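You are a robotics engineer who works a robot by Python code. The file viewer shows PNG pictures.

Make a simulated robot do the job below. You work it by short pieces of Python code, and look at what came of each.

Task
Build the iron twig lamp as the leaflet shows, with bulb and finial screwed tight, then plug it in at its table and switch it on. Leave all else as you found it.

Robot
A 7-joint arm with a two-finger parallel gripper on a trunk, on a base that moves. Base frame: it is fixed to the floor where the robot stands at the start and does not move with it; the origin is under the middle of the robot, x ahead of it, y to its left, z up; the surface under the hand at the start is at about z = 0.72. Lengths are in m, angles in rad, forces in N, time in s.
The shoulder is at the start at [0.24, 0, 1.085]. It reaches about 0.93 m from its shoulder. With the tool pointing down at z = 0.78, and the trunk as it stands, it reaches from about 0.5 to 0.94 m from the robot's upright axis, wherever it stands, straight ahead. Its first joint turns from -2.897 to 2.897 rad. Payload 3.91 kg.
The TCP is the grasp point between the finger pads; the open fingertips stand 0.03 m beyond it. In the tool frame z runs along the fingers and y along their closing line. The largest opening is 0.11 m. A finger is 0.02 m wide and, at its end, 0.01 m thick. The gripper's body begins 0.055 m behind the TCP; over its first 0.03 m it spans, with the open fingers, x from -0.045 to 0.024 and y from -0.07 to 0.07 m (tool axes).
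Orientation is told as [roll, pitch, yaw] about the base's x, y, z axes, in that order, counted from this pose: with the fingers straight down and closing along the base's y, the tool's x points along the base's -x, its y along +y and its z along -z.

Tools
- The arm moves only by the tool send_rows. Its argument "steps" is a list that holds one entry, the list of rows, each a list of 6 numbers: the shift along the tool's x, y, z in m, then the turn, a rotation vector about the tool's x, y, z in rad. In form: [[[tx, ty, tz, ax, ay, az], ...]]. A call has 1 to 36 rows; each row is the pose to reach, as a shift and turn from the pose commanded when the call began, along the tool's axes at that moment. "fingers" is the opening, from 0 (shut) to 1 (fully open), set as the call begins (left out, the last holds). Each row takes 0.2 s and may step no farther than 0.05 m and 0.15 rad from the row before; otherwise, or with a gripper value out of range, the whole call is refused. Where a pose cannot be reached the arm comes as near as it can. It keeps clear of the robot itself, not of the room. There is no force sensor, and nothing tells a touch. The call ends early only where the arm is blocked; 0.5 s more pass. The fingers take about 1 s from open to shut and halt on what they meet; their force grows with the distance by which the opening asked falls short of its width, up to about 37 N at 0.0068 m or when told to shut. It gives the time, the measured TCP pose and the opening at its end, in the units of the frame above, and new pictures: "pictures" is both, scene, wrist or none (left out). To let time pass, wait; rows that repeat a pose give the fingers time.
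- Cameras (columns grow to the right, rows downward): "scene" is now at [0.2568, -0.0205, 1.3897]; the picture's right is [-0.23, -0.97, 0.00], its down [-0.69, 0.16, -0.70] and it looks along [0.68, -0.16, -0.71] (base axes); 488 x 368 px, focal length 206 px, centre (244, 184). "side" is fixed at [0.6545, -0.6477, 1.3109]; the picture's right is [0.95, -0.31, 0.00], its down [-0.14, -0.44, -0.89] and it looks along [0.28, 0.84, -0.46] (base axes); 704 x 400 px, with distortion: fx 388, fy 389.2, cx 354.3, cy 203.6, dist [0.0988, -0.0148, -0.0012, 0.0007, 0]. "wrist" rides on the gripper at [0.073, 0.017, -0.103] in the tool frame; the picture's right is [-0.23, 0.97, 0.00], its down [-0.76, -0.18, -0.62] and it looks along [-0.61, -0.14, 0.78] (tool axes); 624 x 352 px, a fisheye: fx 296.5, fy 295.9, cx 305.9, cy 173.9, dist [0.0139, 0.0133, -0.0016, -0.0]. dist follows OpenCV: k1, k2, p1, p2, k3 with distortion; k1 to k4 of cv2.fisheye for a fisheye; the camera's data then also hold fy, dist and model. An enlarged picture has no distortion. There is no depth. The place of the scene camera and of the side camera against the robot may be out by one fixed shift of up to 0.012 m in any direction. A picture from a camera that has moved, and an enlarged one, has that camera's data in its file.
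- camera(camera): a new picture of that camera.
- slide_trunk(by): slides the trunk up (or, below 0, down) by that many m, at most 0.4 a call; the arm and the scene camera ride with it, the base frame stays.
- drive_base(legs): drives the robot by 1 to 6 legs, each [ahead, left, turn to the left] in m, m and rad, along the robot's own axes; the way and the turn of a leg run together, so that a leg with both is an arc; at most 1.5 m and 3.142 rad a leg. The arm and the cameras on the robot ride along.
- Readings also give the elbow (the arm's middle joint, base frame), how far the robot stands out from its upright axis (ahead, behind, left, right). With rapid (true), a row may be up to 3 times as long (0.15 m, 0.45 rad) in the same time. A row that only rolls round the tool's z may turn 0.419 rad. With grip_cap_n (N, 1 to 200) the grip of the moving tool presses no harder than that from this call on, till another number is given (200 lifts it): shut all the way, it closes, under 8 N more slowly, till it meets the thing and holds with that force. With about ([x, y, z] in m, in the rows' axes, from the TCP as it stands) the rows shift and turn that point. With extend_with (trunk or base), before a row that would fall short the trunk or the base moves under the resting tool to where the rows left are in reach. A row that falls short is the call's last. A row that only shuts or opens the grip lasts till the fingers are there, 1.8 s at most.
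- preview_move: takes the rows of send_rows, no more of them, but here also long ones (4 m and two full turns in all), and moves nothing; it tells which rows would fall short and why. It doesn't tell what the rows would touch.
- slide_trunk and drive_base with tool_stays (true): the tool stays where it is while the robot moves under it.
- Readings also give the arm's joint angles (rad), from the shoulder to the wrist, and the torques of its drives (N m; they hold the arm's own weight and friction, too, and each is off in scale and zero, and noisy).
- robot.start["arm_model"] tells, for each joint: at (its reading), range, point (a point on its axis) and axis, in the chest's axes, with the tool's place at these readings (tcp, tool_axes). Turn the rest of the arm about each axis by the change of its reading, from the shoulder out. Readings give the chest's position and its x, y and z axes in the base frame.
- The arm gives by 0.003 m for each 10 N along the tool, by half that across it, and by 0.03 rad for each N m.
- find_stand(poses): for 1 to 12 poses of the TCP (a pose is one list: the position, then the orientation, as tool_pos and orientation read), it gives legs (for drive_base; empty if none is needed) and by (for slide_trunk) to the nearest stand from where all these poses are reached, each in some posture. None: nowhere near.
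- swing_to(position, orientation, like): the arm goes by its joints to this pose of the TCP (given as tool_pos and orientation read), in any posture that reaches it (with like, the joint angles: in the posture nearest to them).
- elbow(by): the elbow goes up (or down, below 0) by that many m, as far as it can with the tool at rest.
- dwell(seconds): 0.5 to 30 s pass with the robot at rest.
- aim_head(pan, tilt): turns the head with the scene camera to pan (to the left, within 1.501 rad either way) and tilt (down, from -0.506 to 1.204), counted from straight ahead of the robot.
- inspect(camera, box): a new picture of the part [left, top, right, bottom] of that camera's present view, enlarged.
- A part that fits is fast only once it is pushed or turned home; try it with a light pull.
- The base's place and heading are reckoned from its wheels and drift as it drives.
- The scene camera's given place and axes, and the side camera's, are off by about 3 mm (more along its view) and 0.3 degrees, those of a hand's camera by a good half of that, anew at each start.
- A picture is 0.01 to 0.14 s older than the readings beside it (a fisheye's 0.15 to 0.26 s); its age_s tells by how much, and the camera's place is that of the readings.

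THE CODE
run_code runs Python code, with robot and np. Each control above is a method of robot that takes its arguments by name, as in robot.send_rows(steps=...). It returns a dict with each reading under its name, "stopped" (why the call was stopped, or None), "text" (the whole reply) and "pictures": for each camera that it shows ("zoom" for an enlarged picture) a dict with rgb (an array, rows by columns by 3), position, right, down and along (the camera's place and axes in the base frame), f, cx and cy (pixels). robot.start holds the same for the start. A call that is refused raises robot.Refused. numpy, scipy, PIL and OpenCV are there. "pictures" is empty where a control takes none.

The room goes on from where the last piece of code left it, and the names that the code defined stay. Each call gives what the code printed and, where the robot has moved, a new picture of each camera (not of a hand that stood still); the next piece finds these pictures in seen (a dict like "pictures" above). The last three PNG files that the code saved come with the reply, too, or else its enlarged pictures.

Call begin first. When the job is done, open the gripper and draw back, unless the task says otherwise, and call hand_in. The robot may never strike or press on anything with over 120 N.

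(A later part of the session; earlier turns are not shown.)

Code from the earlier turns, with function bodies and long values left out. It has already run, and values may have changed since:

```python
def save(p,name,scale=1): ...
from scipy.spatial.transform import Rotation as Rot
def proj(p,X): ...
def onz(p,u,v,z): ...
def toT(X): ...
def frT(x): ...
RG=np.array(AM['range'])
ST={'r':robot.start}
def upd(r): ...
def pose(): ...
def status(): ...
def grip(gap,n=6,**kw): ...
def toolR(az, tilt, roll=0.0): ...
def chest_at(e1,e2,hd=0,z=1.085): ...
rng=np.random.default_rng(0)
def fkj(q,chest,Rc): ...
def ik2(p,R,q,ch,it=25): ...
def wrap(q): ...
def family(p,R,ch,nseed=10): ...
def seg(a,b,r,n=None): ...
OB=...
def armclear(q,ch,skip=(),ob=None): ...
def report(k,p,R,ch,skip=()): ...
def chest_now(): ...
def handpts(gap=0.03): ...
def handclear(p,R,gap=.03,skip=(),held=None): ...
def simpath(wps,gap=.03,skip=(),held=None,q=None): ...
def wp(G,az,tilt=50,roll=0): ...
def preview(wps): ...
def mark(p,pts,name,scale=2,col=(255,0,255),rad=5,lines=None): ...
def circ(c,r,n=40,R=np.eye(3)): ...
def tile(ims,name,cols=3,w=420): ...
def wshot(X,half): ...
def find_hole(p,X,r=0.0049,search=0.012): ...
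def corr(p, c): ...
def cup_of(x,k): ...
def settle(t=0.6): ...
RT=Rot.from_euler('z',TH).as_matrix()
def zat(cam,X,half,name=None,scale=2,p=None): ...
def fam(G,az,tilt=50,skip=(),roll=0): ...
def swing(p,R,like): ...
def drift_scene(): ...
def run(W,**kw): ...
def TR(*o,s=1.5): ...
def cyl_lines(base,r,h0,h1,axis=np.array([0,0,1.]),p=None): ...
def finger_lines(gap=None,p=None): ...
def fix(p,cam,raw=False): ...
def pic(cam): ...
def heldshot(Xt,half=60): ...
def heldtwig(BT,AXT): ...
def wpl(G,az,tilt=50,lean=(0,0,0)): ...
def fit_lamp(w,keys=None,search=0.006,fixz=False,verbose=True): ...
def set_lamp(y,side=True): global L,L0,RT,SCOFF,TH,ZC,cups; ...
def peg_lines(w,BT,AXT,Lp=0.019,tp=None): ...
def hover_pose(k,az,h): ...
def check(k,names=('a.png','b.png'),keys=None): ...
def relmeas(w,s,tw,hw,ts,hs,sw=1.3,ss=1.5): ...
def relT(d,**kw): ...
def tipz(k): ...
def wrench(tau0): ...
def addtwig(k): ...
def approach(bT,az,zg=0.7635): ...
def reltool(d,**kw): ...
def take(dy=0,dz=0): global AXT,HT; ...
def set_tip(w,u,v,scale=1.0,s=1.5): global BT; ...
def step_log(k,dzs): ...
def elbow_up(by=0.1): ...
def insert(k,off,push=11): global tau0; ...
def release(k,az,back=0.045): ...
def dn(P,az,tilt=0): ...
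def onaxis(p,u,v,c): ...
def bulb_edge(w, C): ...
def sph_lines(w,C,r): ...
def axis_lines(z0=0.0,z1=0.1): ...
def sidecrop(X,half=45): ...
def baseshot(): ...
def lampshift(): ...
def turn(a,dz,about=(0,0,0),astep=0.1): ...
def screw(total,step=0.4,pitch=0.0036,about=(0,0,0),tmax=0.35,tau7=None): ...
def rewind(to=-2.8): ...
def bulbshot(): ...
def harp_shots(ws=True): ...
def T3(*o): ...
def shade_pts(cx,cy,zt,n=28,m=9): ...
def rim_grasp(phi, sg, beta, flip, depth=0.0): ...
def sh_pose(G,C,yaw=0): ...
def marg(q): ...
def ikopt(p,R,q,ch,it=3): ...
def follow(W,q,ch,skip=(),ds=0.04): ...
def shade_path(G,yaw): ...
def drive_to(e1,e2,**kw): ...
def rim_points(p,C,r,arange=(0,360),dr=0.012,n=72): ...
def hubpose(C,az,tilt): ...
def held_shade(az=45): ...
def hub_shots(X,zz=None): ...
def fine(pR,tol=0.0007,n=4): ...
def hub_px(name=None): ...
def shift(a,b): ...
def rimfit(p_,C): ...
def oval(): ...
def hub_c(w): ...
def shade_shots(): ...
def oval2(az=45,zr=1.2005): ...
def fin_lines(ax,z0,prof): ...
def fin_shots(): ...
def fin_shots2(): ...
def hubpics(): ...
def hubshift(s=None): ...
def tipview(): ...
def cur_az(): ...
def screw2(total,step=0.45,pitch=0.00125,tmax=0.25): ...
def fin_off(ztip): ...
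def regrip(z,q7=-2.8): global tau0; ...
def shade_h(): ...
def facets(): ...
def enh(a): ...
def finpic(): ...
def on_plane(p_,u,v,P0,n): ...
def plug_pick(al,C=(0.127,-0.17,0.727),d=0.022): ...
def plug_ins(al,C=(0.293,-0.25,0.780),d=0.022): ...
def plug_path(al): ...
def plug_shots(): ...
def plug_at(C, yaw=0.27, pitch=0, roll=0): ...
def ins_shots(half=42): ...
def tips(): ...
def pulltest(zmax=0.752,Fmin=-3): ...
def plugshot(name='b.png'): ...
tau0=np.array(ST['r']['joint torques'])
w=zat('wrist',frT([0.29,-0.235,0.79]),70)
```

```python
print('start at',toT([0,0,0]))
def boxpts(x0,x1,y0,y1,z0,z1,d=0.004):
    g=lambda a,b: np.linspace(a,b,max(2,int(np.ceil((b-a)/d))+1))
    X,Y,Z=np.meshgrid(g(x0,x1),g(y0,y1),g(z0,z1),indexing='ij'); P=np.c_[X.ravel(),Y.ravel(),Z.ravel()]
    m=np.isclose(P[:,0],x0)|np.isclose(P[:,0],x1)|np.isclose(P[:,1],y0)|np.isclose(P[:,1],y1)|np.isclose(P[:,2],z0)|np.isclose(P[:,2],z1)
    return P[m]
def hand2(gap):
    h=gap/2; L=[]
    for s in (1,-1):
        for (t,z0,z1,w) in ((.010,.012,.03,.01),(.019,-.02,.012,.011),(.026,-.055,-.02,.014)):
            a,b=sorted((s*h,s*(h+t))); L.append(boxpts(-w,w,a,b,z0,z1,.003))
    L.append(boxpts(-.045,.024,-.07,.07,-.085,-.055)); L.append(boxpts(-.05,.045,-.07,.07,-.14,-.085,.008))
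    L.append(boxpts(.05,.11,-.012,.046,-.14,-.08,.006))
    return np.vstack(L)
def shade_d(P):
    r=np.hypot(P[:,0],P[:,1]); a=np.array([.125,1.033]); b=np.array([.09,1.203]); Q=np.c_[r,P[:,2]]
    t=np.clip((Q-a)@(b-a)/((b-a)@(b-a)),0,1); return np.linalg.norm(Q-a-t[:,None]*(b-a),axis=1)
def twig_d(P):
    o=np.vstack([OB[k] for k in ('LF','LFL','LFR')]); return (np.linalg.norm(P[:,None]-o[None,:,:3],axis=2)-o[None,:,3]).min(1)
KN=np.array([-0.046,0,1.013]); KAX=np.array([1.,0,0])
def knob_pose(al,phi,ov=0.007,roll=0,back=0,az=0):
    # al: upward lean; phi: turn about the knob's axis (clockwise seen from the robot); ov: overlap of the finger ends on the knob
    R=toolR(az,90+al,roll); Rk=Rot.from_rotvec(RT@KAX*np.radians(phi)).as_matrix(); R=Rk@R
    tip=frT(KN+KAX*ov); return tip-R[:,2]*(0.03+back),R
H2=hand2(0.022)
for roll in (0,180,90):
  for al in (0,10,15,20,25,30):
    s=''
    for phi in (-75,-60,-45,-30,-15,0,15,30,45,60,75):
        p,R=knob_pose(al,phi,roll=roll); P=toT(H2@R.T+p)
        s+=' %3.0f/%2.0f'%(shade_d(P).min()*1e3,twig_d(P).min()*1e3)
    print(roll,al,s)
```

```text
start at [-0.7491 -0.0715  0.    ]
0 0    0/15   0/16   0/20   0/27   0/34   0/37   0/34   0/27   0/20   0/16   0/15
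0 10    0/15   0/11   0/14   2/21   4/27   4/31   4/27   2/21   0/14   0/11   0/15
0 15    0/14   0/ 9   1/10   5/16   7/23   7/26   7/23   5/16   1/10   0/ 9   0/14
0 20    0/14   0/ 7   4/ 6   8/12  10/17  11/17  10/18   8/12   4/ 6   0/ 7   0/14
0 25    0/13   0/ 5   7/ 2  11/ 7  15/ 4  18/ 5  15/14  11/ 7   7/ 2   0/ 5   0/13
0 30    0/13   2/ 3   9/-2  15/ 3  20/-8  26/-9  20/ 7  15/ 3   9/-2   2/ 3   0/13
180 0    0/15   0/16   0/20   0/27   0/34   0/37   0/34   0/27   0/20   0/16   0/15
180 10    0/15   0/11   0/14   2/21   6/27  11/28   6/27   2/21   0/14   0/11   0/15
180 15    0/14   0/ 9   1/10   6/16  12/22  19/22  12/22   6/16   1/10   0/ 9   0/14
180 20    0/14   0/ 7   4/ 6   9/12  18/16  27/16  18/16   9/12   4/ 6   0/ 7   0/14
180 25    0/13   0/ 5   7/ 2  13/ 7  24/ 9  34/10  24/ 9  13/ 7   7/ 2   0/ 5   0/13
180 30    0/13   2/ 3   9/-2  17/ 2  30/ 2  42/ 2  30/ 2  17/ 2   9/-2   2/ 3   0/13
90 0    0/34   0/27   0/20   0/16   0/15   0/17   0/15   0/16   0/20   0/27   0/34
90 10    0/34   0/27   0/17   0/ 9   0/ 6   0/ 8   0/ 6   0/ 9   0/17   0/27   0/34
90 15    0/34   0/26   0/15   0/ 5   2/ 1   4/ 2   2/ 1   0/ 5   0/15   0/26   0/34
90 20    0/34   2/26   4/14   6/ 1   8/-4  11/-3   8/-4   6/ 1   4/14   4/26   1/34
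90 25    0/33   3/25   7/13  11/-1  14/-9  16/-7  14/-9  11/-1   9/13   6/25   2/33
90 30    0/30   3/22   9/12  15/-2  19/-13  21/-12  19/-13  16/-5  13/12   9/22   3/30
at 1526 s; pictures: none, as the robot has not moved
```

```python
import time
WK=[knob_pose(20,0,back=0.12),knob_pose(20,0),knob_pose(20,-35),knob_pose(20,0),knob_pose(20,35)]
res=[]; t0=time.time()
for e1,e2,z in [(-0.75,-0.29,1.09),(-0.75,-0.29,0.9),(-0.75,-0.29,0.75),(-0.75,-0.1,0.9),(-0.75,-0.1,0.75),(-0.65,-0.35,0.9),(-0.85,-0.2,0.9),(-0.85,-0.2,0.75)]:
    ch=chest_at(e1,e2,0,z); fam=family(*WK[1],ch,8)
    best=[]
    for q in fam[::6]:
        o=follow([WK[1],WK[2],WK[3],WK[4],WK[1],WK[0]],q,ch)
        if o is None: continue
        lim,ca,qs=o; best.append((lim.min(),ca,qs[4],toT(fkj(qs[4],*ch)[2][3]),qs[-1]))
    best.sort(key=lambda b:-b[0])
    print((e1,e2,z),len(fam),'t',round(time.time()-t0))
    shown=[]
    for b in best:
        if any(np.abs(b[2]-s).max()<0.8 for s in shown): continue
        shown.append(b[2]); print('   lim %.2f'%b[0],'%.3f %s'%b[1],b[2].round(2),'elb',b[3].round(2)); res.append(((e1,e2,z),b))
        if len(shown)>=3: break
```

```text
(-0.75, -0.29, 1.09) 275 t 5
   lim 0.33 0.030 shade [ 0.    0.2  -0.93  2.12 -1.35 -0.95  1.01] elb [-0.42 -0.26  0.74]
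   lim 0.33 0.030 shade [ 1.06 -0.57 -1.64  2.12 -1.72 -0.27  0.97] elb [-0.58 -0.1   0.79]
   lim 0.33 0.030 shade [-0.97  0.12  0.11  2.12 -1.42 -0.79  0.97] elb [-0.46 -0.23  0.74]
(-0.75, -0.29, 0.9) 133 t 8
   lim 0.15 -0.123 table [-0.04  0.83 -0.94  2.22 -0.84 -1.46  0.7 ] elb [-0.23 -0.25  0.67]
   lim 0.15 0.030 shade [-1.16  0.58  0.34  2.22 -1.03 -0.86  0.23] elb [-0.41 -0.09  0.62]
   lim 0.15 0.030 shade [-1.87  1.14  1.23  2.22 -0.46 -0.27 -0.84] elb [-0.58  0.04  0.76]
(-0.75, -0.29, 0.75) 100 t 10
   lim 0.24 -0.213 table [-0.34  1.1  -0.55  2.08 -0.69 -1.5   0.41] elb [-0.2  -0.16  0.61]
   lim 0.24 0.030 shade [-1.63  1.29  0.81  2.08 -0.93 -0.55 -0.54] elb [-0.5   0.06  0.67]
   lim 0.24 0.030 shade [-1.91  1.7   1.13  2.08 -0.13 -0.25 -1.7 ] elb [-0.6   0.06  0.81]
(-0.75, -0.1, 0.9) 0 t 11
(-0.75, -0.1, 0.75) 69 t 12
   lim -0.15 0.030 shade [ 1.11  2.14 -1.09  2.4  -2.79  1.45 -1.38] elb [-0.35 -0.35  0.96]
   lim -0.15 -0.221 table [-0.08  1.   -0.26  2.4  -0.29 -1.51  0.15] elb [-0.19 -0.06  0.58]
   lim -0.15 -0.002 table [ 0.85  1.73 -0.99  2.4   0.19 -1.58  1.31] elb [-0.26 -0.35  0.83]
(-0.65, -0.35, 0.9) 164 t 16
   lim 0.21 -0.162 table [-0.58  0.66 -0.66  2.22 -1.18 -1.43  0.5 ] elb [-0.22 -0.2   0.63]
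   lim 0.21 0.030 shade [-1.46  0.57  0.32  2.22 -1.38 -0.95  0.35] elb [-0.37 -0.13  0.61]
   lim 0.21 0.030 shade [-2.27  1.52  1.45  2.22 -1.41  0.23 -0.21] elb [-0.61 -0.05  0.89]
(-0.85, -0.2, 0.9) 75 t 17
   lim 0.12 0.030 shade [-0.09  0.64 -0.49  2.15 -0.66 -1.03  0.51] elb [-0.37 -0.16  0.63]
   lim 0.12 0.030 shade [ 0.55  1.5  -1.44  2.15 -0.34 -1.55  1.42] elb [-0.28 -0.36  0.88]
   lim 0.12 0.030 shade [-0.92  0.63  0.46  2.15 -0.6  -0.74  0.  ] elb [-0.45 -0.02  0.63]
(-0.85, -0.2, 0.75) 74 t 19
   lim 0.21 0.030 shade [-0.32  1.   -0.22  2.02 -0.51 -1.19  0.24] elb [-0.31 -0.09  0.59]
   lim 0.21 0.030 shade [-1.08  1.14  0.61  2.02 -0.57 -0.83 -0.45] elb [-0.43  0.09  0.63]
   lim 0.21 0.030 shade [-1.5   1.64  1.11  2.02 -0.22 -0.55 -1.42] elb [-0.55  0.15  0.79]
at 1526 s; pictures: none, as the robot has not moved
```

```python
r=upd(robot.aim_head(pan=-1.5,tilt=0.7)); s1=r['pictures']['scene']
ring=[frT([-0.82+0.36*np.cos(a),-0.27+0.36*np.sin(a),0]) for a in np.linspace(0,6.28,40)]
save(s1,'a.png',2)
r=upd(robot.aim_head(pan=1.5,tilt=0.7)); s2=r['pictures']['scene']
save(s2,'b.png',2)
r=upd(robot.aim_head(pan=0.3,tilt=0.75))
for s in (s1,s2): print([tuple(np.round(proj(s,x)).astype(int)) for x in ring[12:30:3]])
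```

```text
[(array([426, 724]),), (array([458, 645]),), (array([451, 546]),), (array([423, 462]),), (array([386, 405]),), (array([348, 373]),)]
[(array([145, 360]),), (array([109, 388]),), (array([ 74, 440]),), (array([ 47, 515]),), (array([ 40, 605]),), (array([ 69, 677]),)]
at 1533 s; pictures: scene, wrist, side, a.png, b.png
```

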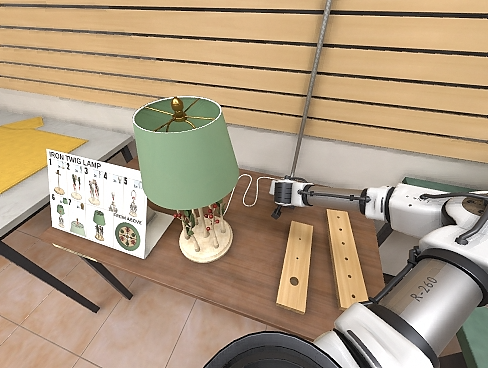

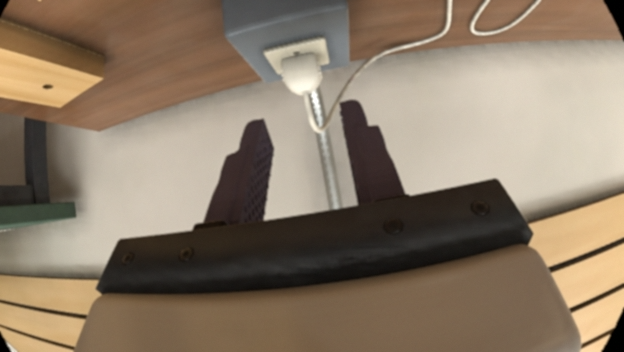

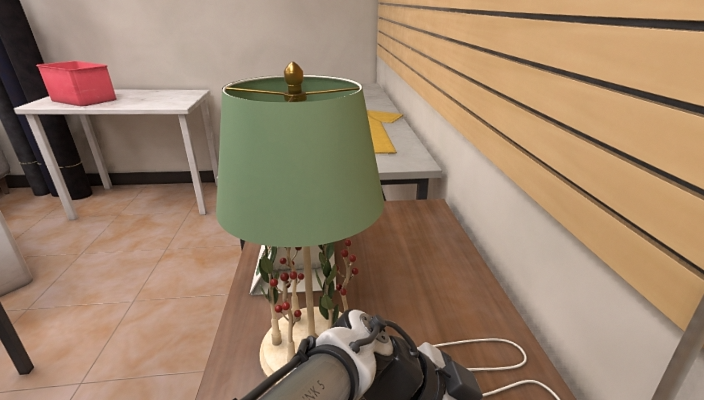

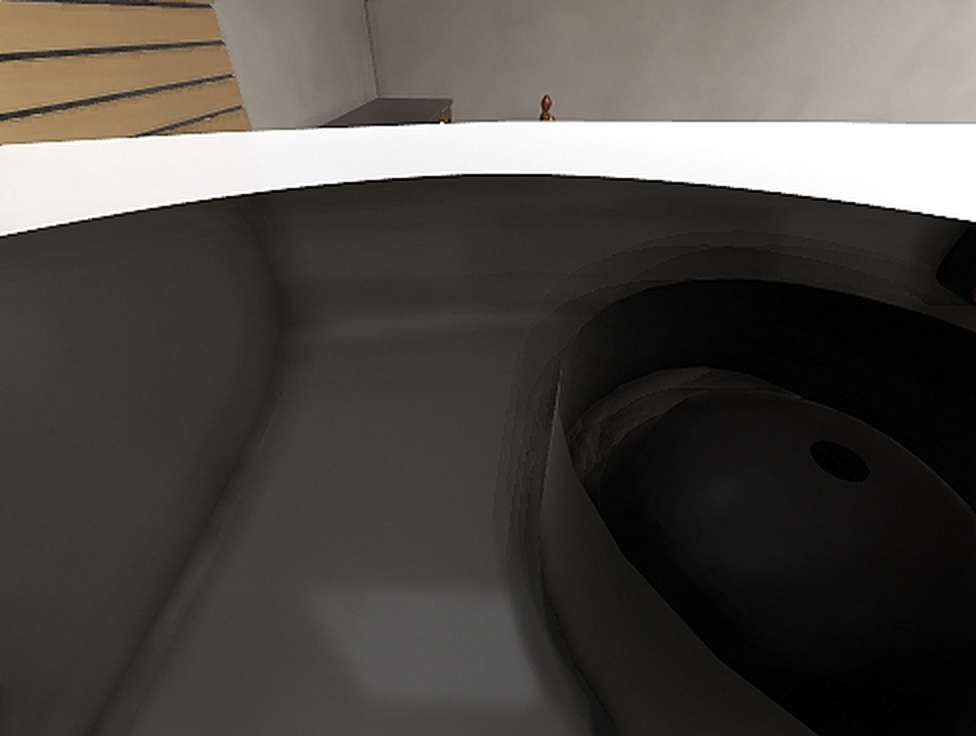

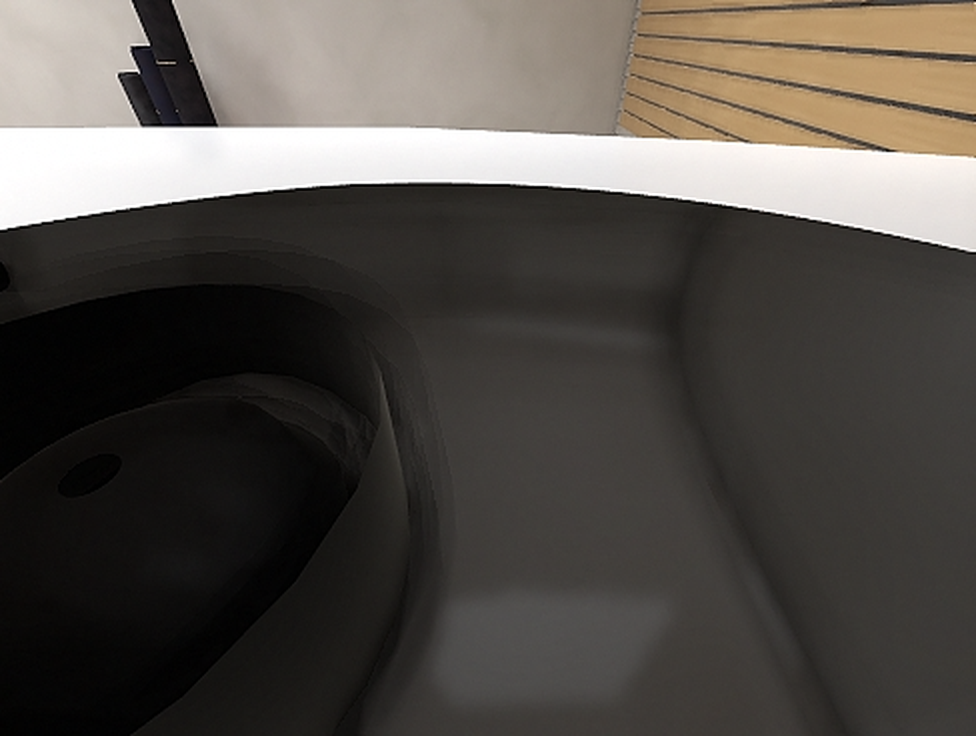

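```python
sd=pic('side')
print('leg foot',toT(onz(sd,25,372,0.0)),' picture edge floor',toT(onz(sd,0,399,0.0)),toT(onz(sd,150,399,0.0)))
for e1,e2,z in [(-0.78,-0.25,1.09),(-0.78,-0.25,1.0),(-0.76,-0.29,1.05)]:
    ch=chest_at(e1,e2,0,z); fam=family(*WK[1],ch,8); print((e1,e2,z))
    out=[]
    for q in fam[::5]:
        E=toT(fkj(q,*ch)[2][3]); out.append((q,E))
    for q,E in out:
        if q[5]<0 and abs(q[4])<2.3: print('  ',q.round(2),E.round(2),'lim %.2f'%marg(q).min(),'%.3f %s'%armclear(q,ch,('shade','LF','sock','harp','LFL','LFR','stem')))
```

```text
leg foot [-1.1381  0.6794  0.    ]  picture edge floor [-1.1474  0.5687  0.    ] [-0.6266  0.5003  0.    ]
(-0.78, -0.25, 1.09)
   [ 1.17 -0.81 -1.48  2.14  1.04 -0.08 -1.88] [-0.61  0.    0.84] lim 0.34 0.142 LBL
   [ 1.16 -0.77 -1.5   2.14  0.63 -0.05 -1.45] [-0.61 -0.01  0.83] lim 0.38 0.142 LBL
   [ 1.16 -0.75 -1.51  2.14  0.21 -0.04 -1.02] [-0.6  -0.01  0.82] lim 0.40 0.142 LBL
   [ 1.16 -0.73 -1.52  2.14 -0.21 -0.04 -0.59] [-0.6  -0.02  0.82] lim 0.42 0.142 LBL
   [ 1.16 -0.71 -1.53  2.14 -0.62 -0.05 -0.16] [-0.6  -0.02  0.82] lim 0.42 0.142 LBL
   [ 1.16 -0.67 -1.55  2.14 -1.03 -0.08  0.28] [-0.6  -0.03  0.81] lim 0.42 0.142 LBL
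   [ 1.17 -0.49 -1.66  2.14 -1.34 -0.25  0.68] [-0.58 -0.08  0.77] lim 0.42 0.142 LBL
   [ 1.37 -0.22 -2.    2.14 -1.34 -0.52  0.85] [-0.53 -0.15  0.74] lim 0.42 0.142 LBR
   [ 1.75 -0.13 -2.43  2.14 -1.32 -0.63  0.9 ] [-0.5  -0.18  0.74] lim 0.13 0.142 LBR
   [-2.63 -0.48  1.66  2.14 -1.17 -1.14  1.12] [-0.37 -0.3   0.77] lim 0.24 0.142 LBR
   [-2.63 -0.86  1.46  2.14 -1.   -1.48  1.3 ] [-0.29 -0.35  0.85] lim 0.23 0.142 LBR
   [ 1.2  -1.   -1.4   2.14  1.34 -0.26 -2.29] [-0.62  0.04  0.89] lim 0.15 0.142 LBL
   [-1.42  2.01  2.4   2.14  1.07 -1.35 -2.82] [-0.47  0.08  1.22] lim 0.16 0.142 LBR
   [-1.66  1.73  2.13  2.14  1.21 -1.02 -2.66] [-0.54  0.11  1.13] lim 0.34 0.142 LBR
   [-1.83  1.39  1.92  2.14  1.32 -0.65 -2.51] [-0.6   0.1   1.01] lim 0.42 0.142 LBR
   [-1.94  1.02  1.75  2.14  1.35 -0.28 -2.31] [-0.62  0.05  0.9 ] lim 0.42 0.142 LBL
   [-1.97  0.82  1.66  2.14  1.07 -0.09 -1.91] [-0.61  0.    0.84] lim 0.42 0.142 LBL
   [-1.98  0.77  1.64  2.14  0.66 -0.05 -1.48] [-0.61 -0.01  0.83] lim 0.42 0.142 LBL
   [-1.98  0.75  1.63  2.14  0.24 -0.04 -1.05] [-0.6  -0.01  0.83] lim 0.42 0.142 LBL
   [-1.98  0.73  1.62  2.14 -0.17 -0.04 -0.62] [-0.6  -0.02  0.82] lim 0.42 0.142 LBL
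   [-1.98  0.71  1.61  2.14 -0.59 -0.05 -0.19] [-0.6  -0.02  0.82] lim 0.42 0.142 LBL
   [-1.99  0.67  1.59  2.14 -1.   -0.08  0.24] [-0.6  -0.03  0.81] lim 0.42 0.142 LBL
   [-1.98  0.52  1.5   2.14 -1.33 -0.22  0.66] [-0.58 -0.07  0.78] lim 0.42 0.142 LBL
   [-1.8   0.24  1.17  2.14 -1.35 -0.5   0.84] [-0.53 -0.15  0.74] lim 0.42 0.142 LBR
   [-1.43  0.14  0.74  2.14 -1.33 -0.62  0.9 ] [-0.51 -0.18  0.74] lim 0.42 0.142 LBR
   [-1.02  0.11  0.31  2.14 -1.31 -0.68  0.92] [-0.49 -0.19  0.74] lim 0.42 0.142 LBR
   [-0.61  0.1  -0.13  2.14 -1.3  -0.72  0.94] [-0.48 -0.21  0.74] lim 0.42 0.142 LBR
   [-0.2   0.12 -0.56  2.14 -1.29 -0.76  0.96] [-0.47 -0.22  0.74] lim 0.42 0.142 LBR
   [ 0.2   0.18 -1.    2.14 -1.27 -0.84  0.99] [-0.45 -0.24  0.74] lim 0.42 0.142 LBR
   [ 0.49  0.39 -1.4   2.14 -1.2  -1.05  1.08] [-0.4  -0.29  0.76] lim 0.42 0.142 LBR
   [ 0.52  0.76 -1.63  2.14 -1.05 -1.39  1.25] [-0.31 -0.34  0.83] lim 0.42 0.142 LBR
   [ 0.46  1.13 -1.8   2.14 -0.85 -1.7   1.47] [-0.24 -0.36  0.93] lim 0.31 0.134 table
   [ 0.34  1.47 -1.97  2.14 -0.59 -1.93  1.74] [-0.19 -0.34  1.04] lim 0.08 0.142 LBR
(-0.78, -0.25, 1.0)
   [ 0.39  1.5  -1.74  2.23 -0.49 -1.86  1.56] [-0.19 -0.35  0.97] lim 0.14 0.142 LBR
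   [-1.68  2.01  2.04  2.23  1.02 -1.04 -2.76] [-0.55  0.08  1.14] lim 0.16 0.142 LBR
   [-1.81  1.66  1.81  2.23  1.04 -0.72 -2.51] [-0.59  0.11  1.02] lim 0.34 0.142 LBL
   [-1.87  1.33  1.65  2.23  0.92 -0.44 -2.17] [-0.61  0.09  0.91] lim 0.34 0.142 LBL
   [-1.87  1.12  1.55  2.23  0.62 -0.29 -1.74] [-0.6   0.07  0.84] lim 0.34 0.142 LBL
   [-1.87  0.99  1.48  2.23  0.25 -0.23 -1.29] [-0.59  0.05  0.81] lim 0.34 0.142 LBL
   [-1.85  0.89  1.43  2.23 -0.14 -0.23 -0.85] [-0.59  0.03  0.78] lim 0.34 0.142 LBL
   [-1.82  0.78  1.35  2.23 -0.51 -0.26 -0.4 ] [-0.57  0.01  0.75] lim 0.34 0.142 LBL
   [-1.75  0.62  1.21  2.23 -0.84 -0.37  0.03] [-0.55 -0.03  0.71] lim 0.34 0.142 LBL
   [-1.52  0.42  0.9   2.23 -1.   -0.55  0.34] [-0.5  -0.09  0.68] lim 0.34 0.142 LBL
   [-1.16  0.31  0.48  2.23 -1.04 -0.69  0.48] [-0.47 -0.13  0.67] lim 0.34 0.142 LBR
   [-0.77  0.28  0.05  2.23 -1.05 -0.8   0.57] [-0.44 -0.16  0.66] lim 0.34 0.142 LBR
   [-0.38  0.3  -0.38  2.23 -1.04 -0.89  0.65] [-0.42 -0.19  0.67] lim 0.34 0.142 LBR
   [-0.    0.39 -0.81  2.23 -1.02 -1.03  0.74] [-0.38 -0.22  0.68] lim 0.34 0.142 LBR
   [ 0.28  0.61 -1.2   2.23 -0.96 -1.24  0.9 ] [-0.32 -0.28  0.71] lim 0.34 0.142 LBR
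   [ 0.41  0.95 -1.46  2.23 -0.83 -1.52  1.12] [-0.25 -0.33  0.79] lim 0.34 0.142 LBR
   [ 0.41  1.33 -1.65  2.23 -0.62 -1.77  1.4 ] [-0.21 -0.36  0.91] lim 0.24 0.115 table
   [-2.73 -1.01  1.65  2.23 -0.8  -1.56  1.16] [-0.25 -0.34  0.81] lim 0.13 0.016 table
   [ 1.27 -1.01 -1.65  2.23  0.3  -0.24 -1.36] [-0.6   0.05  0.81] lim 0.15 0.142 LBL
   [ 1.29 -0.9  -1.71  2.23 -0.08 -0.22 -0.91] [-0.59  0.03  0.78] lim 0.25 0.142 LBL
   [ 1.31 -0.8  -1.78  2.23 -0.46 -0.25 -0.47] [-0.57  0.01  0.75] lim 0.34 0.142 LBL
   [ 1.38 -0.65 -1.9   2.23 -0.8  -0.35 -0.03] [-0.55 -0.02  0.72] lim 0.34 0.142 LBL
   [ 1.58 -0.44 -2.19  2.23 -0.99 -0.53  0.3 ] [-0.51 -0.08  0.68] lim 0.34 0.142 LBL
(-0.76, -0.29, 1.05)
   [ 1.15 -1.03 -1.52  2.14  1.35 -0.14 -2.4 ] [-0.61  0.    0.86] lim 0.12 0.142 LBL
   [ 1.14 -0.93 -1.57  2.14  0.98 -0.05 -1.97] [-0.61 -0.01  0.83] lim 0.23 0.142 LBL
   [ 1.14 -0.9  -1.58  2.14  0.56 -0.03 -1.54] [-0.61 -0.02  0.83] lim 0.25 0.142 LBL
   [ 1.14 -0.89 -1.59  2.14  0.14 -0.03 -1.11] [-0.6  -0.02  0.82] lim 0.26 0.142 LBL
   [ 1.14 -0.88 -1.6   2.14 -0.28 -0.03 -0.68] [-0.6  -0.02  0.82] lim 0.27 0.142 LBL
   [ 1.14 -0.86 -1.61  2.14 -0.7  -0.03 -0.25] [-0.6  -0.03  0.82] lim 0.29 0.142 LBL
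   [ 1.15 -0.83 -1.62  2.14 -1.12 -0.06  0.18] [-0.6  -0.03  0.81] lim 0.32 0.142 LBL
   [ 1.18 -0.65 -1.75  2.14 -1.39 -0.24  0.56] [-0.57 -0.07  0.77] lim 0.42 0.142 LBL
   [ 1.39 -0.37 -2.09  2.14 -1.37 -0.53  0.71] [-0.52 -0.14  0.72] lim 0.42 0.142 LBR
   [ 0.21  0.5  -1.25  2.14 -1.15 -1.22  0.99] [-0.34 -0.3   0.74] lim 0.42 0.142 LBR
   [ 0.32  0.84 -1.52  2.14 -0.99 -1.53  1.16] [-0.25 -0.34  0.81] lim 0.42 0.142 LBR
   [ 0.3   1.21 -1.71  2.14 -0.77 -1.81  1.39] [-0.19 -0.35  0.92] lim 0.20 0.122 table
   [-1.62  2.03  2.27  2.14  1.16 -1.19 -2.91] [-0.51  0.04  1.19] lim 0.09 0.142 LBR
   [-1.82  1.73  2.    2.14  1.29 -0.85 -2.77] [-0.58  0.06  1.09] lim 0.23 0.142 LBR
   [-1.95  1.36  1.79  2.14  1.38 -0.48 -2.62] [-0.62  0.05  0.97] lim 0.38 0.142 LBL
   [-2.    1.02  1.62  2.14  1.34 -0.13 -2.38] [-0.61  0.    0.86] lim 0.42 0.142 LBL
   [-2.    0.92  1.57  2.14  0.96 -0.05 -1.95] [-0.61 -0.01  0.83] lim 0.42 0.142 LBL
   [-2.    0.9   1.56  2.14  0.54 -0.03 -1.52] [-0.61 -0.02  0.83] lim 0.42 0.142 LBL
   [-2.    0.89  1.55  2.14  0.12 -0.03 -1.09] [-0.6  -0.02  0.82] lim 0.42 0.142 LBL
   [-2.    0.88  1.54  2.14 -0.3  -0.03 -0.66] [-0.6  -0.02  0.82] lim 0.42 0.142 LBL
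   [-2.    0.86  1.54  2.14 -0.72 -0.04 -0.23] [-0.6  -0.03  0.82] lim 0.42 0.142 LBL
   [-2.    0.83  1.52  2.14 -1.13 -0.06  0.2 ] [-0.6  -0.03  0.81] lim 0.42 0.142 LBL
   [-1.96  0.63  1.38  2.14 -1.4  -0.26  0.57] [-0.57 -0.08  0.76] lim 0.42 0.142 LBL
   [-1.74  0.36  1.03  2.14 -1.37 -0.54  0.71] [-0.51 -0.14  0.72] lim 0.42 0.142 LBR
   [-1.38  0.25  0.6   2.14 -1.33 -0.69  0.77] [-0.48 -0.18  0.71] lim 0.42 0.142 LBR
   [-0.99  0.21  0.16  2.14 -1.31 -0.78  0.81] [-0.46 -0.2   0.71] lim 0.42 0.142 LBR
   [-0.59  0.21 -0.28  2.14 -1.28 -0.86  0.84] [-0.43 -0.22  0.71] lim 0.42 0.142 LBR
   [-0.2   0.27 -0.71  2.14 -1.25 -0.96  0.88] [-0.41 -0.24  0.71] lim 0.42 0.142 LBR
   [ 0.14  0.42 -1.14  2.14 -1.18 -1.14  0.95] [-0.36 -0.28  0.73] lim 0.42 0.142 LBR
at 1533 s; pictures: none, as the robot has not moved
```

```python
W=[dn([0.10,-0.31,0.90],0,50)]
simpath(W,0.038); r=preview(W)
if 'every row is in reach' in r['text']:
    run(W,step=0.02)
    drive_to(-0.78,-0.25)
    W=[dn([-0.16,-0.27,0.93],0,70),dn([-0.20,-0.2,0.96],0,100),knob_pose(20,0,back=0.14)]
    simpath(W,0.038); r=preview(W)
```

```text
wp [ 0.1  -0.31  0.9 ] True arm 0.075 shade hand 0.080 outlet lim 0.16 j4 [ 1.17  1.95 -1.93  2.4   0.53 -0.96  1.77] elb [-0.21 -0.58  1.21]
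every row is in reach
t 1535.2 T [ 0.1014 -0.3104  0.9012] z_tool(T) [ 0.7656 -0.0029 -0.6433] x_tool(T) [-0.6433  0.0016 -0.7656] gap 0.038 
 q [1.194, 1.888, -1.892, 2.398, 0.56, -0.991, 1.696] tau [-0.34, 12.49, 6.99, -1.03, -0.77, -0.01, 0.0] elbowT [-0.2164 -0.5951  1.1879] chest z 1.0873
arm clear 0.123 shade
STOPPED: stopped in leg 1: the robot was blocked; the commanded pose is now the measured one
stopped in leg 1: the robot was blocked; the commanded pose is now the measured one robot at [-0.7624 -0.2545  0.    ] 0.012565006385355987
t 1539.2 T [-0.0441 -0.2763  0.9003] z_tool(T) [ 0.7643 -0.0054 -0.6448] x_tool(T) [-0.6448  0.0029 -0.7643] gap 0.038 
 q [1.194, 1.89, -1.89, 2.398, 0.562, -0.991, 1.695] tau [-0.13, 12.09, 7.04, -1.22, -0.75, -0.13, 0.07] elbowT [-0.3605 -0.5589  1.1876] chest z 1.0865
wp [-0.16 -0.27  0.93] True arm 0.152 shade hand 0.129 shade lim -0.23 j4 [ 1.41  1.74 -2.08  2.8  -0.14 -1.34  1.84] elb [-0.43 -0.6   1.13]
wp [-0.2  -0.2   0.96] True arm 0.179 green hand 0.115 table lim -0.25 j4 [ 1.07  1.41 -2.45  2.75 -1.02 -1.85  1.67] elb [-0.33 -0.55  1.  ]
wp [-0.199  0.     0.955] True arm 0.074 table hand 0.078 shade lim -0.16 j4 [ 0.39  0.97 -2.06  2.33 -1.19 -1.99  1.28] elb [-0.24 -0.33  0.87]
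would fall short: row 1, 2, 3 (row 1: joint 4 at its end (1 is at the shoulder); short by 0.078 m and 0.227 rad; another posture of the arm reaches the last pose; with extend_with the robot looks for a place from which the rows are in reach)
at 1539 s; pictures: scene, wrist, side
```

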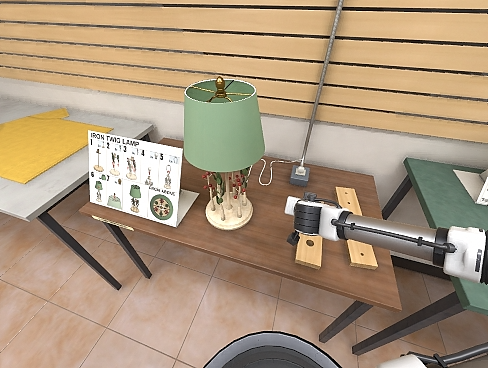

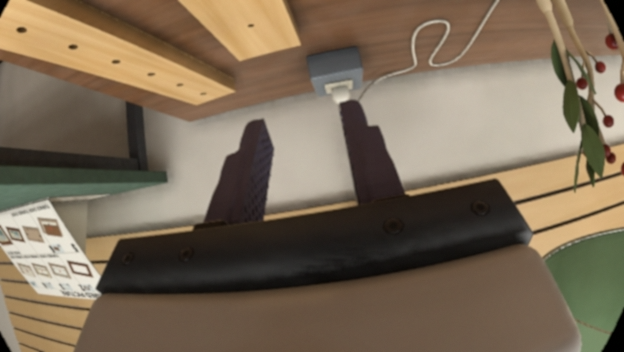

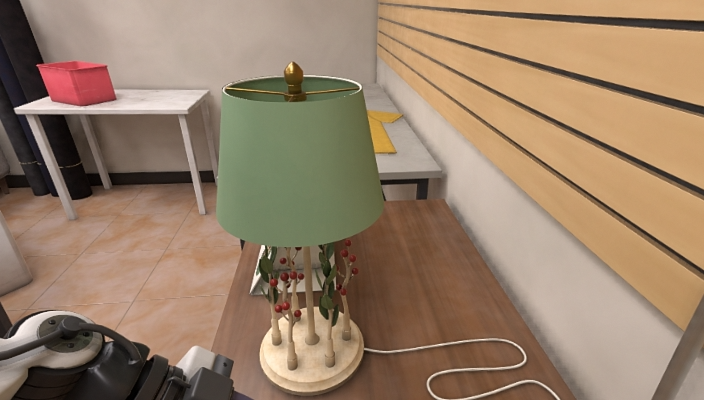

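```python
drive_to(-0.735,-0.261)
ch=chest_now(); q0=np.array(ST['r']['joint angles'],float)
def jpath(q0,q1,ch,gap=0.038,n=24,verbose=False):
    ba=(9,'');bh=(9,''); Ps=[]
    for t in np.linspace(0,1,n):
        q=q0+(q1-q0)*t; p,R=fkj(q,*ch)[:2]; a=armclear(q,ch); h=handclear(p,R,gap); ba=min(ba,a); bh=min(bh,h); Ps.append(toT(p))
        if verbose: print(toT(p).round(2),toT(fkj(q,*ch)[2][3]).round(2),'%.3f %s'%a,'%.3f %s'%h)
    return ba,bh
for back in (0.15,):
    PP=knob_pose(20,0,back=back); fam=family(*PP,ch,10)
    for q in fam[::4]:
        if q[5]<0 and abs(q[4])<2.3 and q[2]<0 and q[0]>-0.5:
            print(q.round(2),toT(fkj(q,*ch)[2][3]).round(2),'lim %.2f'%marg(q).min(),jpath(q0,q,ch))
```

```text
None robot at [-0.7357 -0.2637  0.    ] 0.012565006385355987
t 1541.1 T [-0.0157 -0.2833  0.9007] z_tool(T) [ 0.765  -0.0042 -0.6441] x_tool(T) [-0.6441  0.0035 -0.765 ] gap 0.038 
 q [1.194, 1.89, -1.89, 2.398, 0.564, -0.991, 1.695] tau [-0.2, 12.32, 6.75, -0.69, -0.75, -0.01, 0.05] elbowT [-0.3347 -0.5664  1.1896] chest z 1.0858
[ 1.18  0.32 -2.5   2.35 -1.62 -1.31  1.11] [-0.44 -0.33  0.73] lim 0.06 ((np.float64(0.07543070702536325), 'table'), (np.float64(0.013673524693317729), 'table'))
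[ 0.42  0.8  -2.09  2.35 -1.35 -1.92  1.16] [-0.26 -0.33  0.82] lim 0.09 ((np.float64(0.04052169234152603), 'table'), (np.float64(-0.027682889093695734), 'LFR'))
[ 0.66  0.56 -2.16  2.35 -1.48 -1.63  1.12] [-0.34 -0.34  0.77] lim 0.22 ((np.float64(0.05776748548869321), 'LFR'), (np.float64(-0.024762468580613005), 'LFR'))
[-0.45 -0.32 -0.64  2.35 -1.83 -0.89  1.19] [-0.58 -0.28  0.73] lim 0.22 ((np.float64(-0.02970978492143872), 'shade'), (np.float64(-0.02365021761775013), 'sock'))
[-0.12 -0.43 -0.88  2.35 -1.95 -0.73  1.26] [-0.63 -0.25  0.75] lim 0.22 ((np.float64(-0.03025880620368012), 'shade'), (np.float64(-0.02308306330963778), 'sock'))
[ 0.13 -0.61 -1.01  2.35 -2.18 -0.54  1.43] [-0.68 -0.2   0.78] lim 0.22 ((np.float64(-0.028003253208327333), 'shade'), (np.float64(-0.02746490343374567), 'sock'))
at 1541 s; pictures: scene, wrist, side
```

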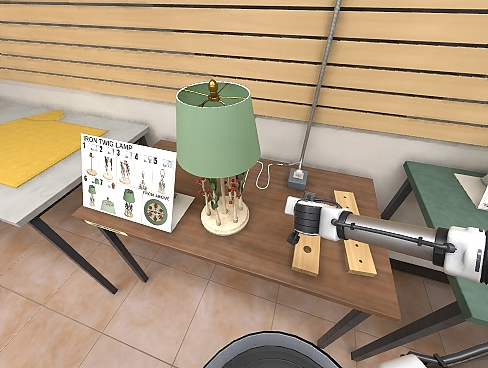

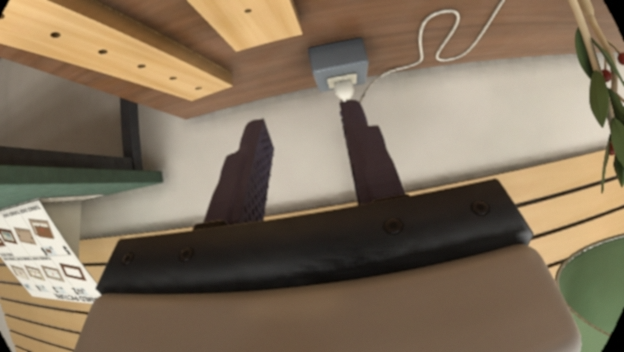

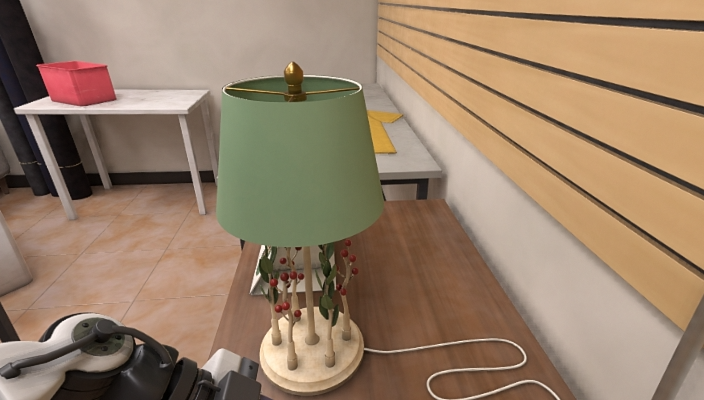

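```python
r=upd(robot.slide_trunk(by=0.06)); settle(); status()
def wr(W,az,tilt):
    R=toolR(az,tilt); return frT(W)+R[:,2]*0.205,R
W=[wr([-0.24,-0.28,0.92],0,75),wr([-0.33,-0.24,0.86],0,90),wr([-0.40,-0.14,0.86],0,100),knob_pose(20,0,back=0.15),knob_pose(20,0,back=0.06)]
simpath(W,0.038); r=preview(W)
ch=chest_now(); q0=np.array(ST['r']['joint angles'],float)
o=follow([pose()]+W,q0,ch,ds=0.02); print(o[0].round(2),o[1])
for q in o[2]: print(q.round(2),toT(fkj(q,*ch)[2][3]).round(2))
```

```text
t 1543.0 T [-0.0171 -0.2832  0.9599] z_tool(T) [ 0.7649 -0.0062 -0.6441] x_tool(T) [-0.6441  0.0035 -0.765 ] gap 0.038 
 q [1.196, 1.892, -1.888, 2.398, 0.565, -0.99, 1.695] tau [-0.1, 12.02, 7.11, -0.96, -0.76, -0.03, 0.08] elbowT [-0.3315 -0.5638  1.2493] chest z 1.1463
wp [-0.042 -0.28   0.867] True arm 0.130 table hand 0.073 table lim 0.13 j4 [ 1.25  1.44 -2.3   2.35 -0.5  -1.22  1.89] elb [-0.36 -0.59  1.08]
wp [-0.125 -0.24   0.86 ] True arm 0.095 table hand 0.034 table lim -0.02 j3 [ 1.27  1.25 -2.58  2.38 -1.04 -1.49  1.9 ] elb [-0.38 -0.57  1.  ]
wp [-0.198 -0.14   0.896] True arm 0.097 table hand 0.036 table lim -0.10 j3 [ 1.1   0.95 -2.66  2.41 -1.35 -1.74  1.59] elb [-0.36 -0.5   0.91]
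wp [-0.208  0.     0.951] True arm 0.175 shade hand 0.056 table lim -0.06 j3 [ 0.8   0.53 -2.33  2.22 -1.56 -1.61  1.29] elb [-0.37 -0.36  0.82]
wp [-0.124  0.     0.982] True arm 0.088 shade hand 0.033 LF lim 0.29 j3 [ 0.79  0.5  -2.04  2.19 -1.41 -1.38  1.28] elb [-0.36 -0.35  0.82]
would fall short: row 2, 3, 4 (row 2: joint 3 at its end (1 is at the shoulder); short by 0.003 m and 0.0 rad; another posture of the arm reaches the last pose; with extend_with the robot looks for a place from which the rows are in reach)
[ 1.45  0.38 -0.1   0.13  1.34  0.22  1.16] (np.float64(0.0883102170697103), 'shade')
[ 1.2   1.89 -1.89  2.4   0.56 -0.99  1.7 ] [-0.34 -0.57  1.25]
[ 1.28  1.4  -2.29  2.35 -0.5  -1.2   1.85] [-0.37 -0.59  1.06]
[ 1.41  1.16 -2.57  2.38 -1.09 -1.35  1.82] [-0.42 -0.57  0.98]
[ 1.12  0.94 -2.66  2.41 -1.36 -1.73  1.59] [-0.36 -0.5   0.91]
[ 0.73  0.57 -2.29  2.22 -1.53 -1.67  1.29] [-0.35 -0.35  0.83]
[ 0.74  0.55 -2.03  2.19 -1.38 -1.44  1.29] [-0.34 -0.35  0.83]
at 1543 s; pictures: scene, wrist, side
```

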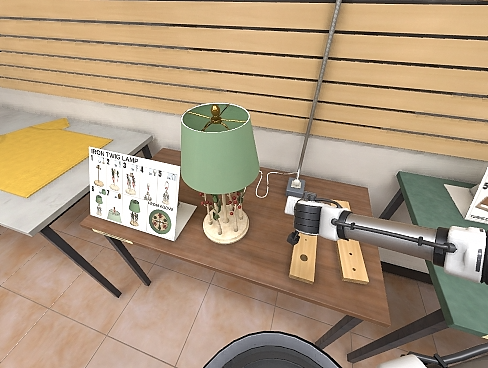

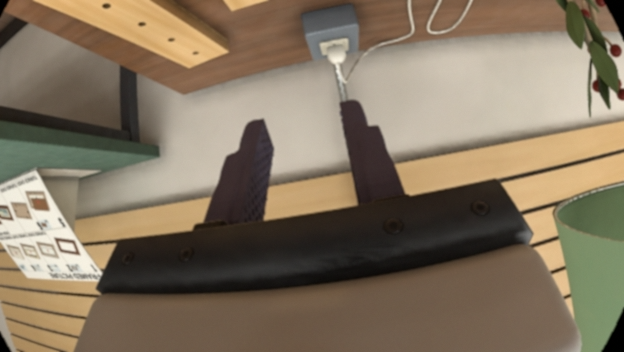

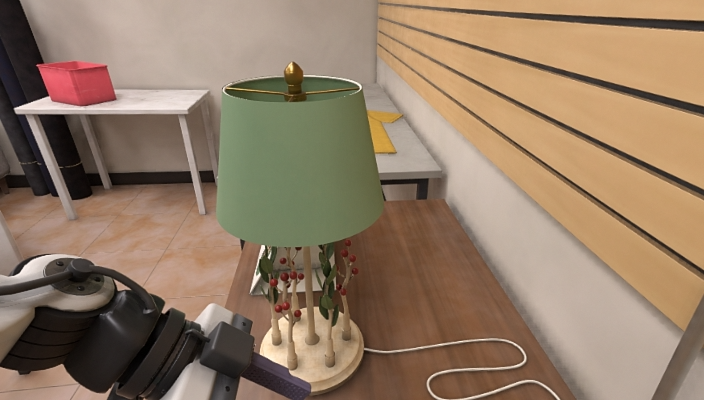

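```python
PP=knob_pose(20,0,back=0.15)
q1,ok=ik2(*PP,np.array([0.75,0.45,-2.2,2.22,-1.5,-1.5,1.25]),ch); print(ok,q1.round(2),toT(fkj(q1,*ch)[2][3]))
RB=toT(np.r_[ST['r']['robot x, y, heading'][:2],0])
def pscore(Q,n=7):
    c=9
    for a,b in zip(Q[:-1],Q[1:]):
        for t in np.linspace(0,1,n)[1:]:
            q=a+(b-a)*t; p,R,pts,_=fkj(q,*ch); P_=toT(pts)
            c=min(c,armclear(q,ch)[0],handclear(p,R,0.038)[0]+0.005,np.hypot(*(P_[3]-RB)[:2])-0.22,np.hypot(*(P_[5]-RB)[:2])-0.22)
    return c
best=(-9,None); t0=time.time(); qa=(q0+q1)/2; sig=0.3
lo=RG[:,0]+0.13; hi=RG[:,1]-0.13
cur=qa.copy(); cs=pscore([q0,cur,q1])
while time.time()-t0<25:
    c=np.clip(cur+rng.normal(0,1,7)*rng.choice([0.05,0.15,0.4])*np.array([1,1,1,.5,1,1,.5]),lo,hi); s=pscore([q0,c,q1])-0.004*np.linalg.norm(c-qa)
    if s>cs: cur,cs=c,s
print(cur.round(2),cs)
print(jpath(q0,cur,ch,n=10,verbose=True)); print(jpath(cur,q1,ch,n=10,verbose=True))
```

```text
True [ 0.8   0.53 -2.32  2.22 -1.55 -1.61  1.29] [-0.3641 -0.3552  0.8236]
[ 1.43  0.39 -2.44  2.43 -1.39 -1.85  1.54] 0.07217299894776845
[-0.02 -0.28  0.96] [-0.34 -0.57  1.25] 0.129 shade 0.099 shade
[-0.02 -0.29  0.93] [-0.34 -0.58  1.19] 0.139 shade 0.114 shade
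[-0.02 -0.29  0.91] [-0.35 -0.59  1.13] 0.147 shade 0.124 shade
[-0.03 -0.28  0.9 ] [-0.36 -0.58  1.07] 0.152 shade 0.126 table
[-0.04 -0.27  0.89] [-0.38 -0.57  1.01] 0.154 shade 0.105 table
[-0.06 -0.25  0.89] [-0.39 -0.55  0.95] 0.148 table 0.093 table
[-0.08 -0.23  0.89] [-0.41 -0.51  0.9 ] 0.144 LFR 0.091 table
[-0.11 -0.22  0.91] [-0.43 -0.47  0.86] 0.141 shade 0.100 table
[-0.14 -0.2   0.93] [-0.44 -0.42  0.83] 0.134 shade 0.100 shade
[-0.17 -0.19  0.95] [-0.46 -0.37  0.8 ] 0.132 shade 0.097 shade
((np.float64(0.1293973453308641), 'shade'), (np.float64(0.09141058112106537), 'table'))
[-0.17 -0.19  0.95] [-0.46 -0.37  0.8 ] 0.132 shade 0.097 shade
[-0.17 -0.17  0.95] [-0.45 -0.37  0.81] 0.131 shade 0.094 shade
[-0.17 -0.15  0.95] [-0.44 -0.37  0.81] 0.132 shade 0.093 shade
[-0.17 -0.13  0.95] [-0.43 -0.37  0.81] 0.135 shade 0.086 shade
[-0.17 -0.11  0.95] [-0.42 -0.37  0.81] 0.138 shade 0.078 shade
[-0.18 -0.09  0.95] [-0.41 -0.37  0.81] 0.142 shade 0.074 shade
[-0.18 -0.07  0.95] [-0.4  -0.37  0.82] 0.149 shade 0.073 LF
[-0.19 -0.04  0.95] [-0.39 -0.36  0.82] 0.157 shade 0.072 LF
[-0.2  -0.02  0.95] [-0.37 -0.36  0.82] 0.165 shade 0.079 shade
[-0.21 -0.    0.95] [-0.36 -0.36  0.82] 0.175 shade 0.088 shade
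((np.float64(0.1307025282673785), 'shade'), (np.float64(0.07249597039350811), 'LF'))
at 1543 s; pictures: none, as the robot has not moved
```

```python
for q in ((q0+cur)/2,cur,q1):
    p,R=fkj(q,*ch)[:2]
    r=swing(p,R,q); settle(); status()
    if r['stopped'] or np.abs(np.array(ST['r']['joint angles'])-q).max()>0.35: print('differs',r['stopped']); break
w=zat('wrist',frT(KN),55); save(w,'a.png',1.5)
print(lampshift())
```

```text
t 1545.7 T [-0.0516 -0.2598  0.8838] z_tool(T) [ 0.9401 -0.1641 -0.2988] x_tool(T) [-0.283   0.1135 -0.9524] gap 0.038 
 q [1.299, 1.161, -2.164, 2.412, -0.405, -1.431, 1.637] tau [-0.06, 10.15, 6.54, 4.88, -1.05, 0.06, 0.04] elbowT [-0.3783 -0.5623  0.985 ] chest z 1.1465
Traceback (most recent call last):
  File "code217", line 3, in <module>
    r=swing(p,R,q); settle(); status()
  File "code23", line 9, in swing
    return upd(robot.swing_to(position=list(map(float,p)),orientation=list(map(float,R2ori(R))),like=list(map(float,like))))
               ~~~~~~~~~~~~~~^^^^^^^^^^^^^^^^^^^^^^^^^^^^^^^^^^^^^^^^^^^^^^^^^^^^^^^^^^^^^^^^^^^^^^^^^^^^^^^^^^^^^^^^^^^^^^
Refused: it found no way there; nothing moved
at 1546 s; pictures: scene, wrist, side
```

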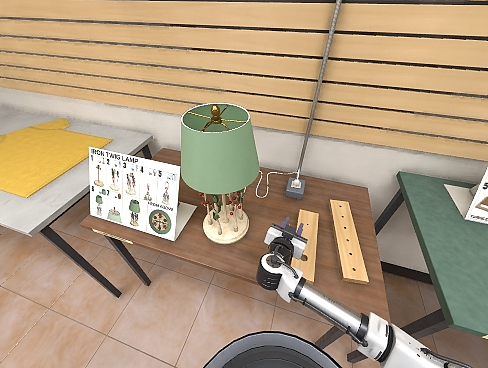

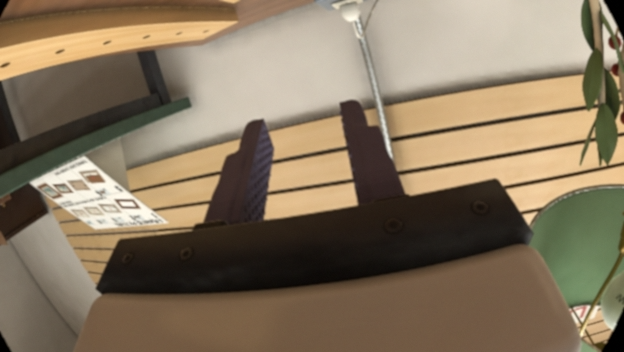

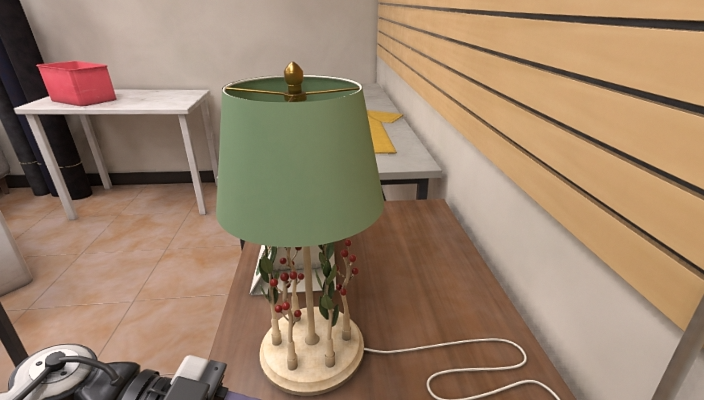

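```python
qn=np.array(ST['r']['joint angles'],float); ch=chest_now()
Q=[qn+(cur-qn)*t for t in (.25,.5,.75,1)]+[cur+(q1-cur)*t for t in (.33,.66,1)]
W=[tuple(fkj(q,*ch)[:2]) for q in Q]+[knob_pose(20,0,back=0.07),knob_pose(20,0)]
simpath(W,0.022); r=preview(W)
Q=[qn+(q1-qn)*t for t in (.2,.4,.6,.8,1)]
print(jpath(qn,q1,ch,n=11,verbose=True))
W2=[tuple(fkj(q,*ch)[:2]) for q in Q]+[knob_pose(20,0,back=0.07),knob_pose(20,0)]
r=preview(W2)
```

```text
wp [-0.074 -0.24   0.888] True arm 0.146 table hand 0.090 table lim 0.15 j4 [ 1.26  1.05 -2.23  2.42 -0.62 -1.59  1.69] elb [-0.37 -0.54  0.95]
wp [-0.1   -0.221  0.902] True arm 0.143 shade hand 0.092 table lim 0.14 j4 [ 1.2   0.92 -2.26  2.42 -0.81 -1.78  1.72] elb [-0.37 -0.5   0.91]
wp [-0.132 -0.205  0.922] True arm 0.135 shade hand 0.102 shade lim 0.02 j6 [ 1.11  0.79 -2.25  2.42 -1.01 -1.98  1.7 ] elb [-0.36 -0.46  0.88]
wp [-0.168 -0.191  0.947] True arm 0.132 shade hand 0.097 shade lim -0.16 j6 [ 0.99  0.64 -2.17  2.43 -1.23 -2.16  1.63] elb [-0.36 -0.41  0.85]
wp [-0.168 -0.131  0.949] True arm 0.131 shade hand 0.092 shade lim -0.14 j6 [ 0.84  0.67 -2.2   2.36 -1.3  -2.07  1.52] elb [-0.33 -0.39  0.85]
wp [-0.181 -0.067  0.951] True arm 0.137 shade hand 0.076 shade lim -0.04 j6 [ 0.68  0.7  -2.21  2.29 -1.36 -1.97  1.41] elb [-0.31 -0.37  0.86]
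wp [-0.208 -0.     0.952] True arm 0.156 shade hand 0.076 shade lim 0.06 j6 [ 0.52  0.72 -2.22  2.22 -1.43 -1.86  1.31] elb [-0.29 -0.34  0.86]
wp [-0.133  0.     0.979] True arm 0.098 shade hand 0.034 LF lim 0.18 j6 [ 0.55  0.78 -2.04  2.2  -1.26 -1.71  1.35] elb [-0.27 -0.36  0.88]
wp [-0.067  0.     1.003] True arm 0.035 shade hand -0.006 sock lim 0.32 j6 [ 0.54  0.83 -1.88  2.13 -1.13 -1.59  1.38] elb [-0.25 -0.36  0.9 ]
every row is in reach
[-0.05 -0.26  0.88] [-0.38 -0.56  0.98] 0.153 table 0.098 table
[-0.05 -0.23  0.89] [-0.37 -0.54  0.96] 0.135 LFR 0.092 table
[-0.06 -0.2   0.89] [-0.36 -0.53  0.94] 0.119 LFR 0.080 LFR
[-0.06 -0.17  0.9 ] [-0.35 -0.51  0.93] 0.107 LFR 0.063 LFR
[-0.07 -0.14  0.9 ] [-0.35 -0.49  0.91] 0.102 LFR 0.036 LFR
[-0.09 -0.11  0.91] [-0.34 -0.46  0.89] 0.104 LF 0.017 LFR
[-0.11 -0.09  0.92] [-0.34 -0.44  0.88] 0.104 LF 0.019 LFR
[-0.13 -0.06  0.93] [-0.34 -0.42  0.86] 0.113 LF 0.025 LF
[-0.15 -0.04  0.93] [-0.35 -0.4   0.85] 0.129 LF 0.035 LF
[-0.18 -0.02  0.94] [-0.36 -0.38  0.83] 0.151 LF 0.060 LF
[-0.21 -0.    0.95] [-0.36 -0.36  0.82] 0.175 shade 0.088 shade
((np.float64(0.102334472280417), 'LFR'), (np.float64(0.017308766141971133), 'LFR'))
every row is in reach
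at 1546 s; pictures: scene, wrist, side
```

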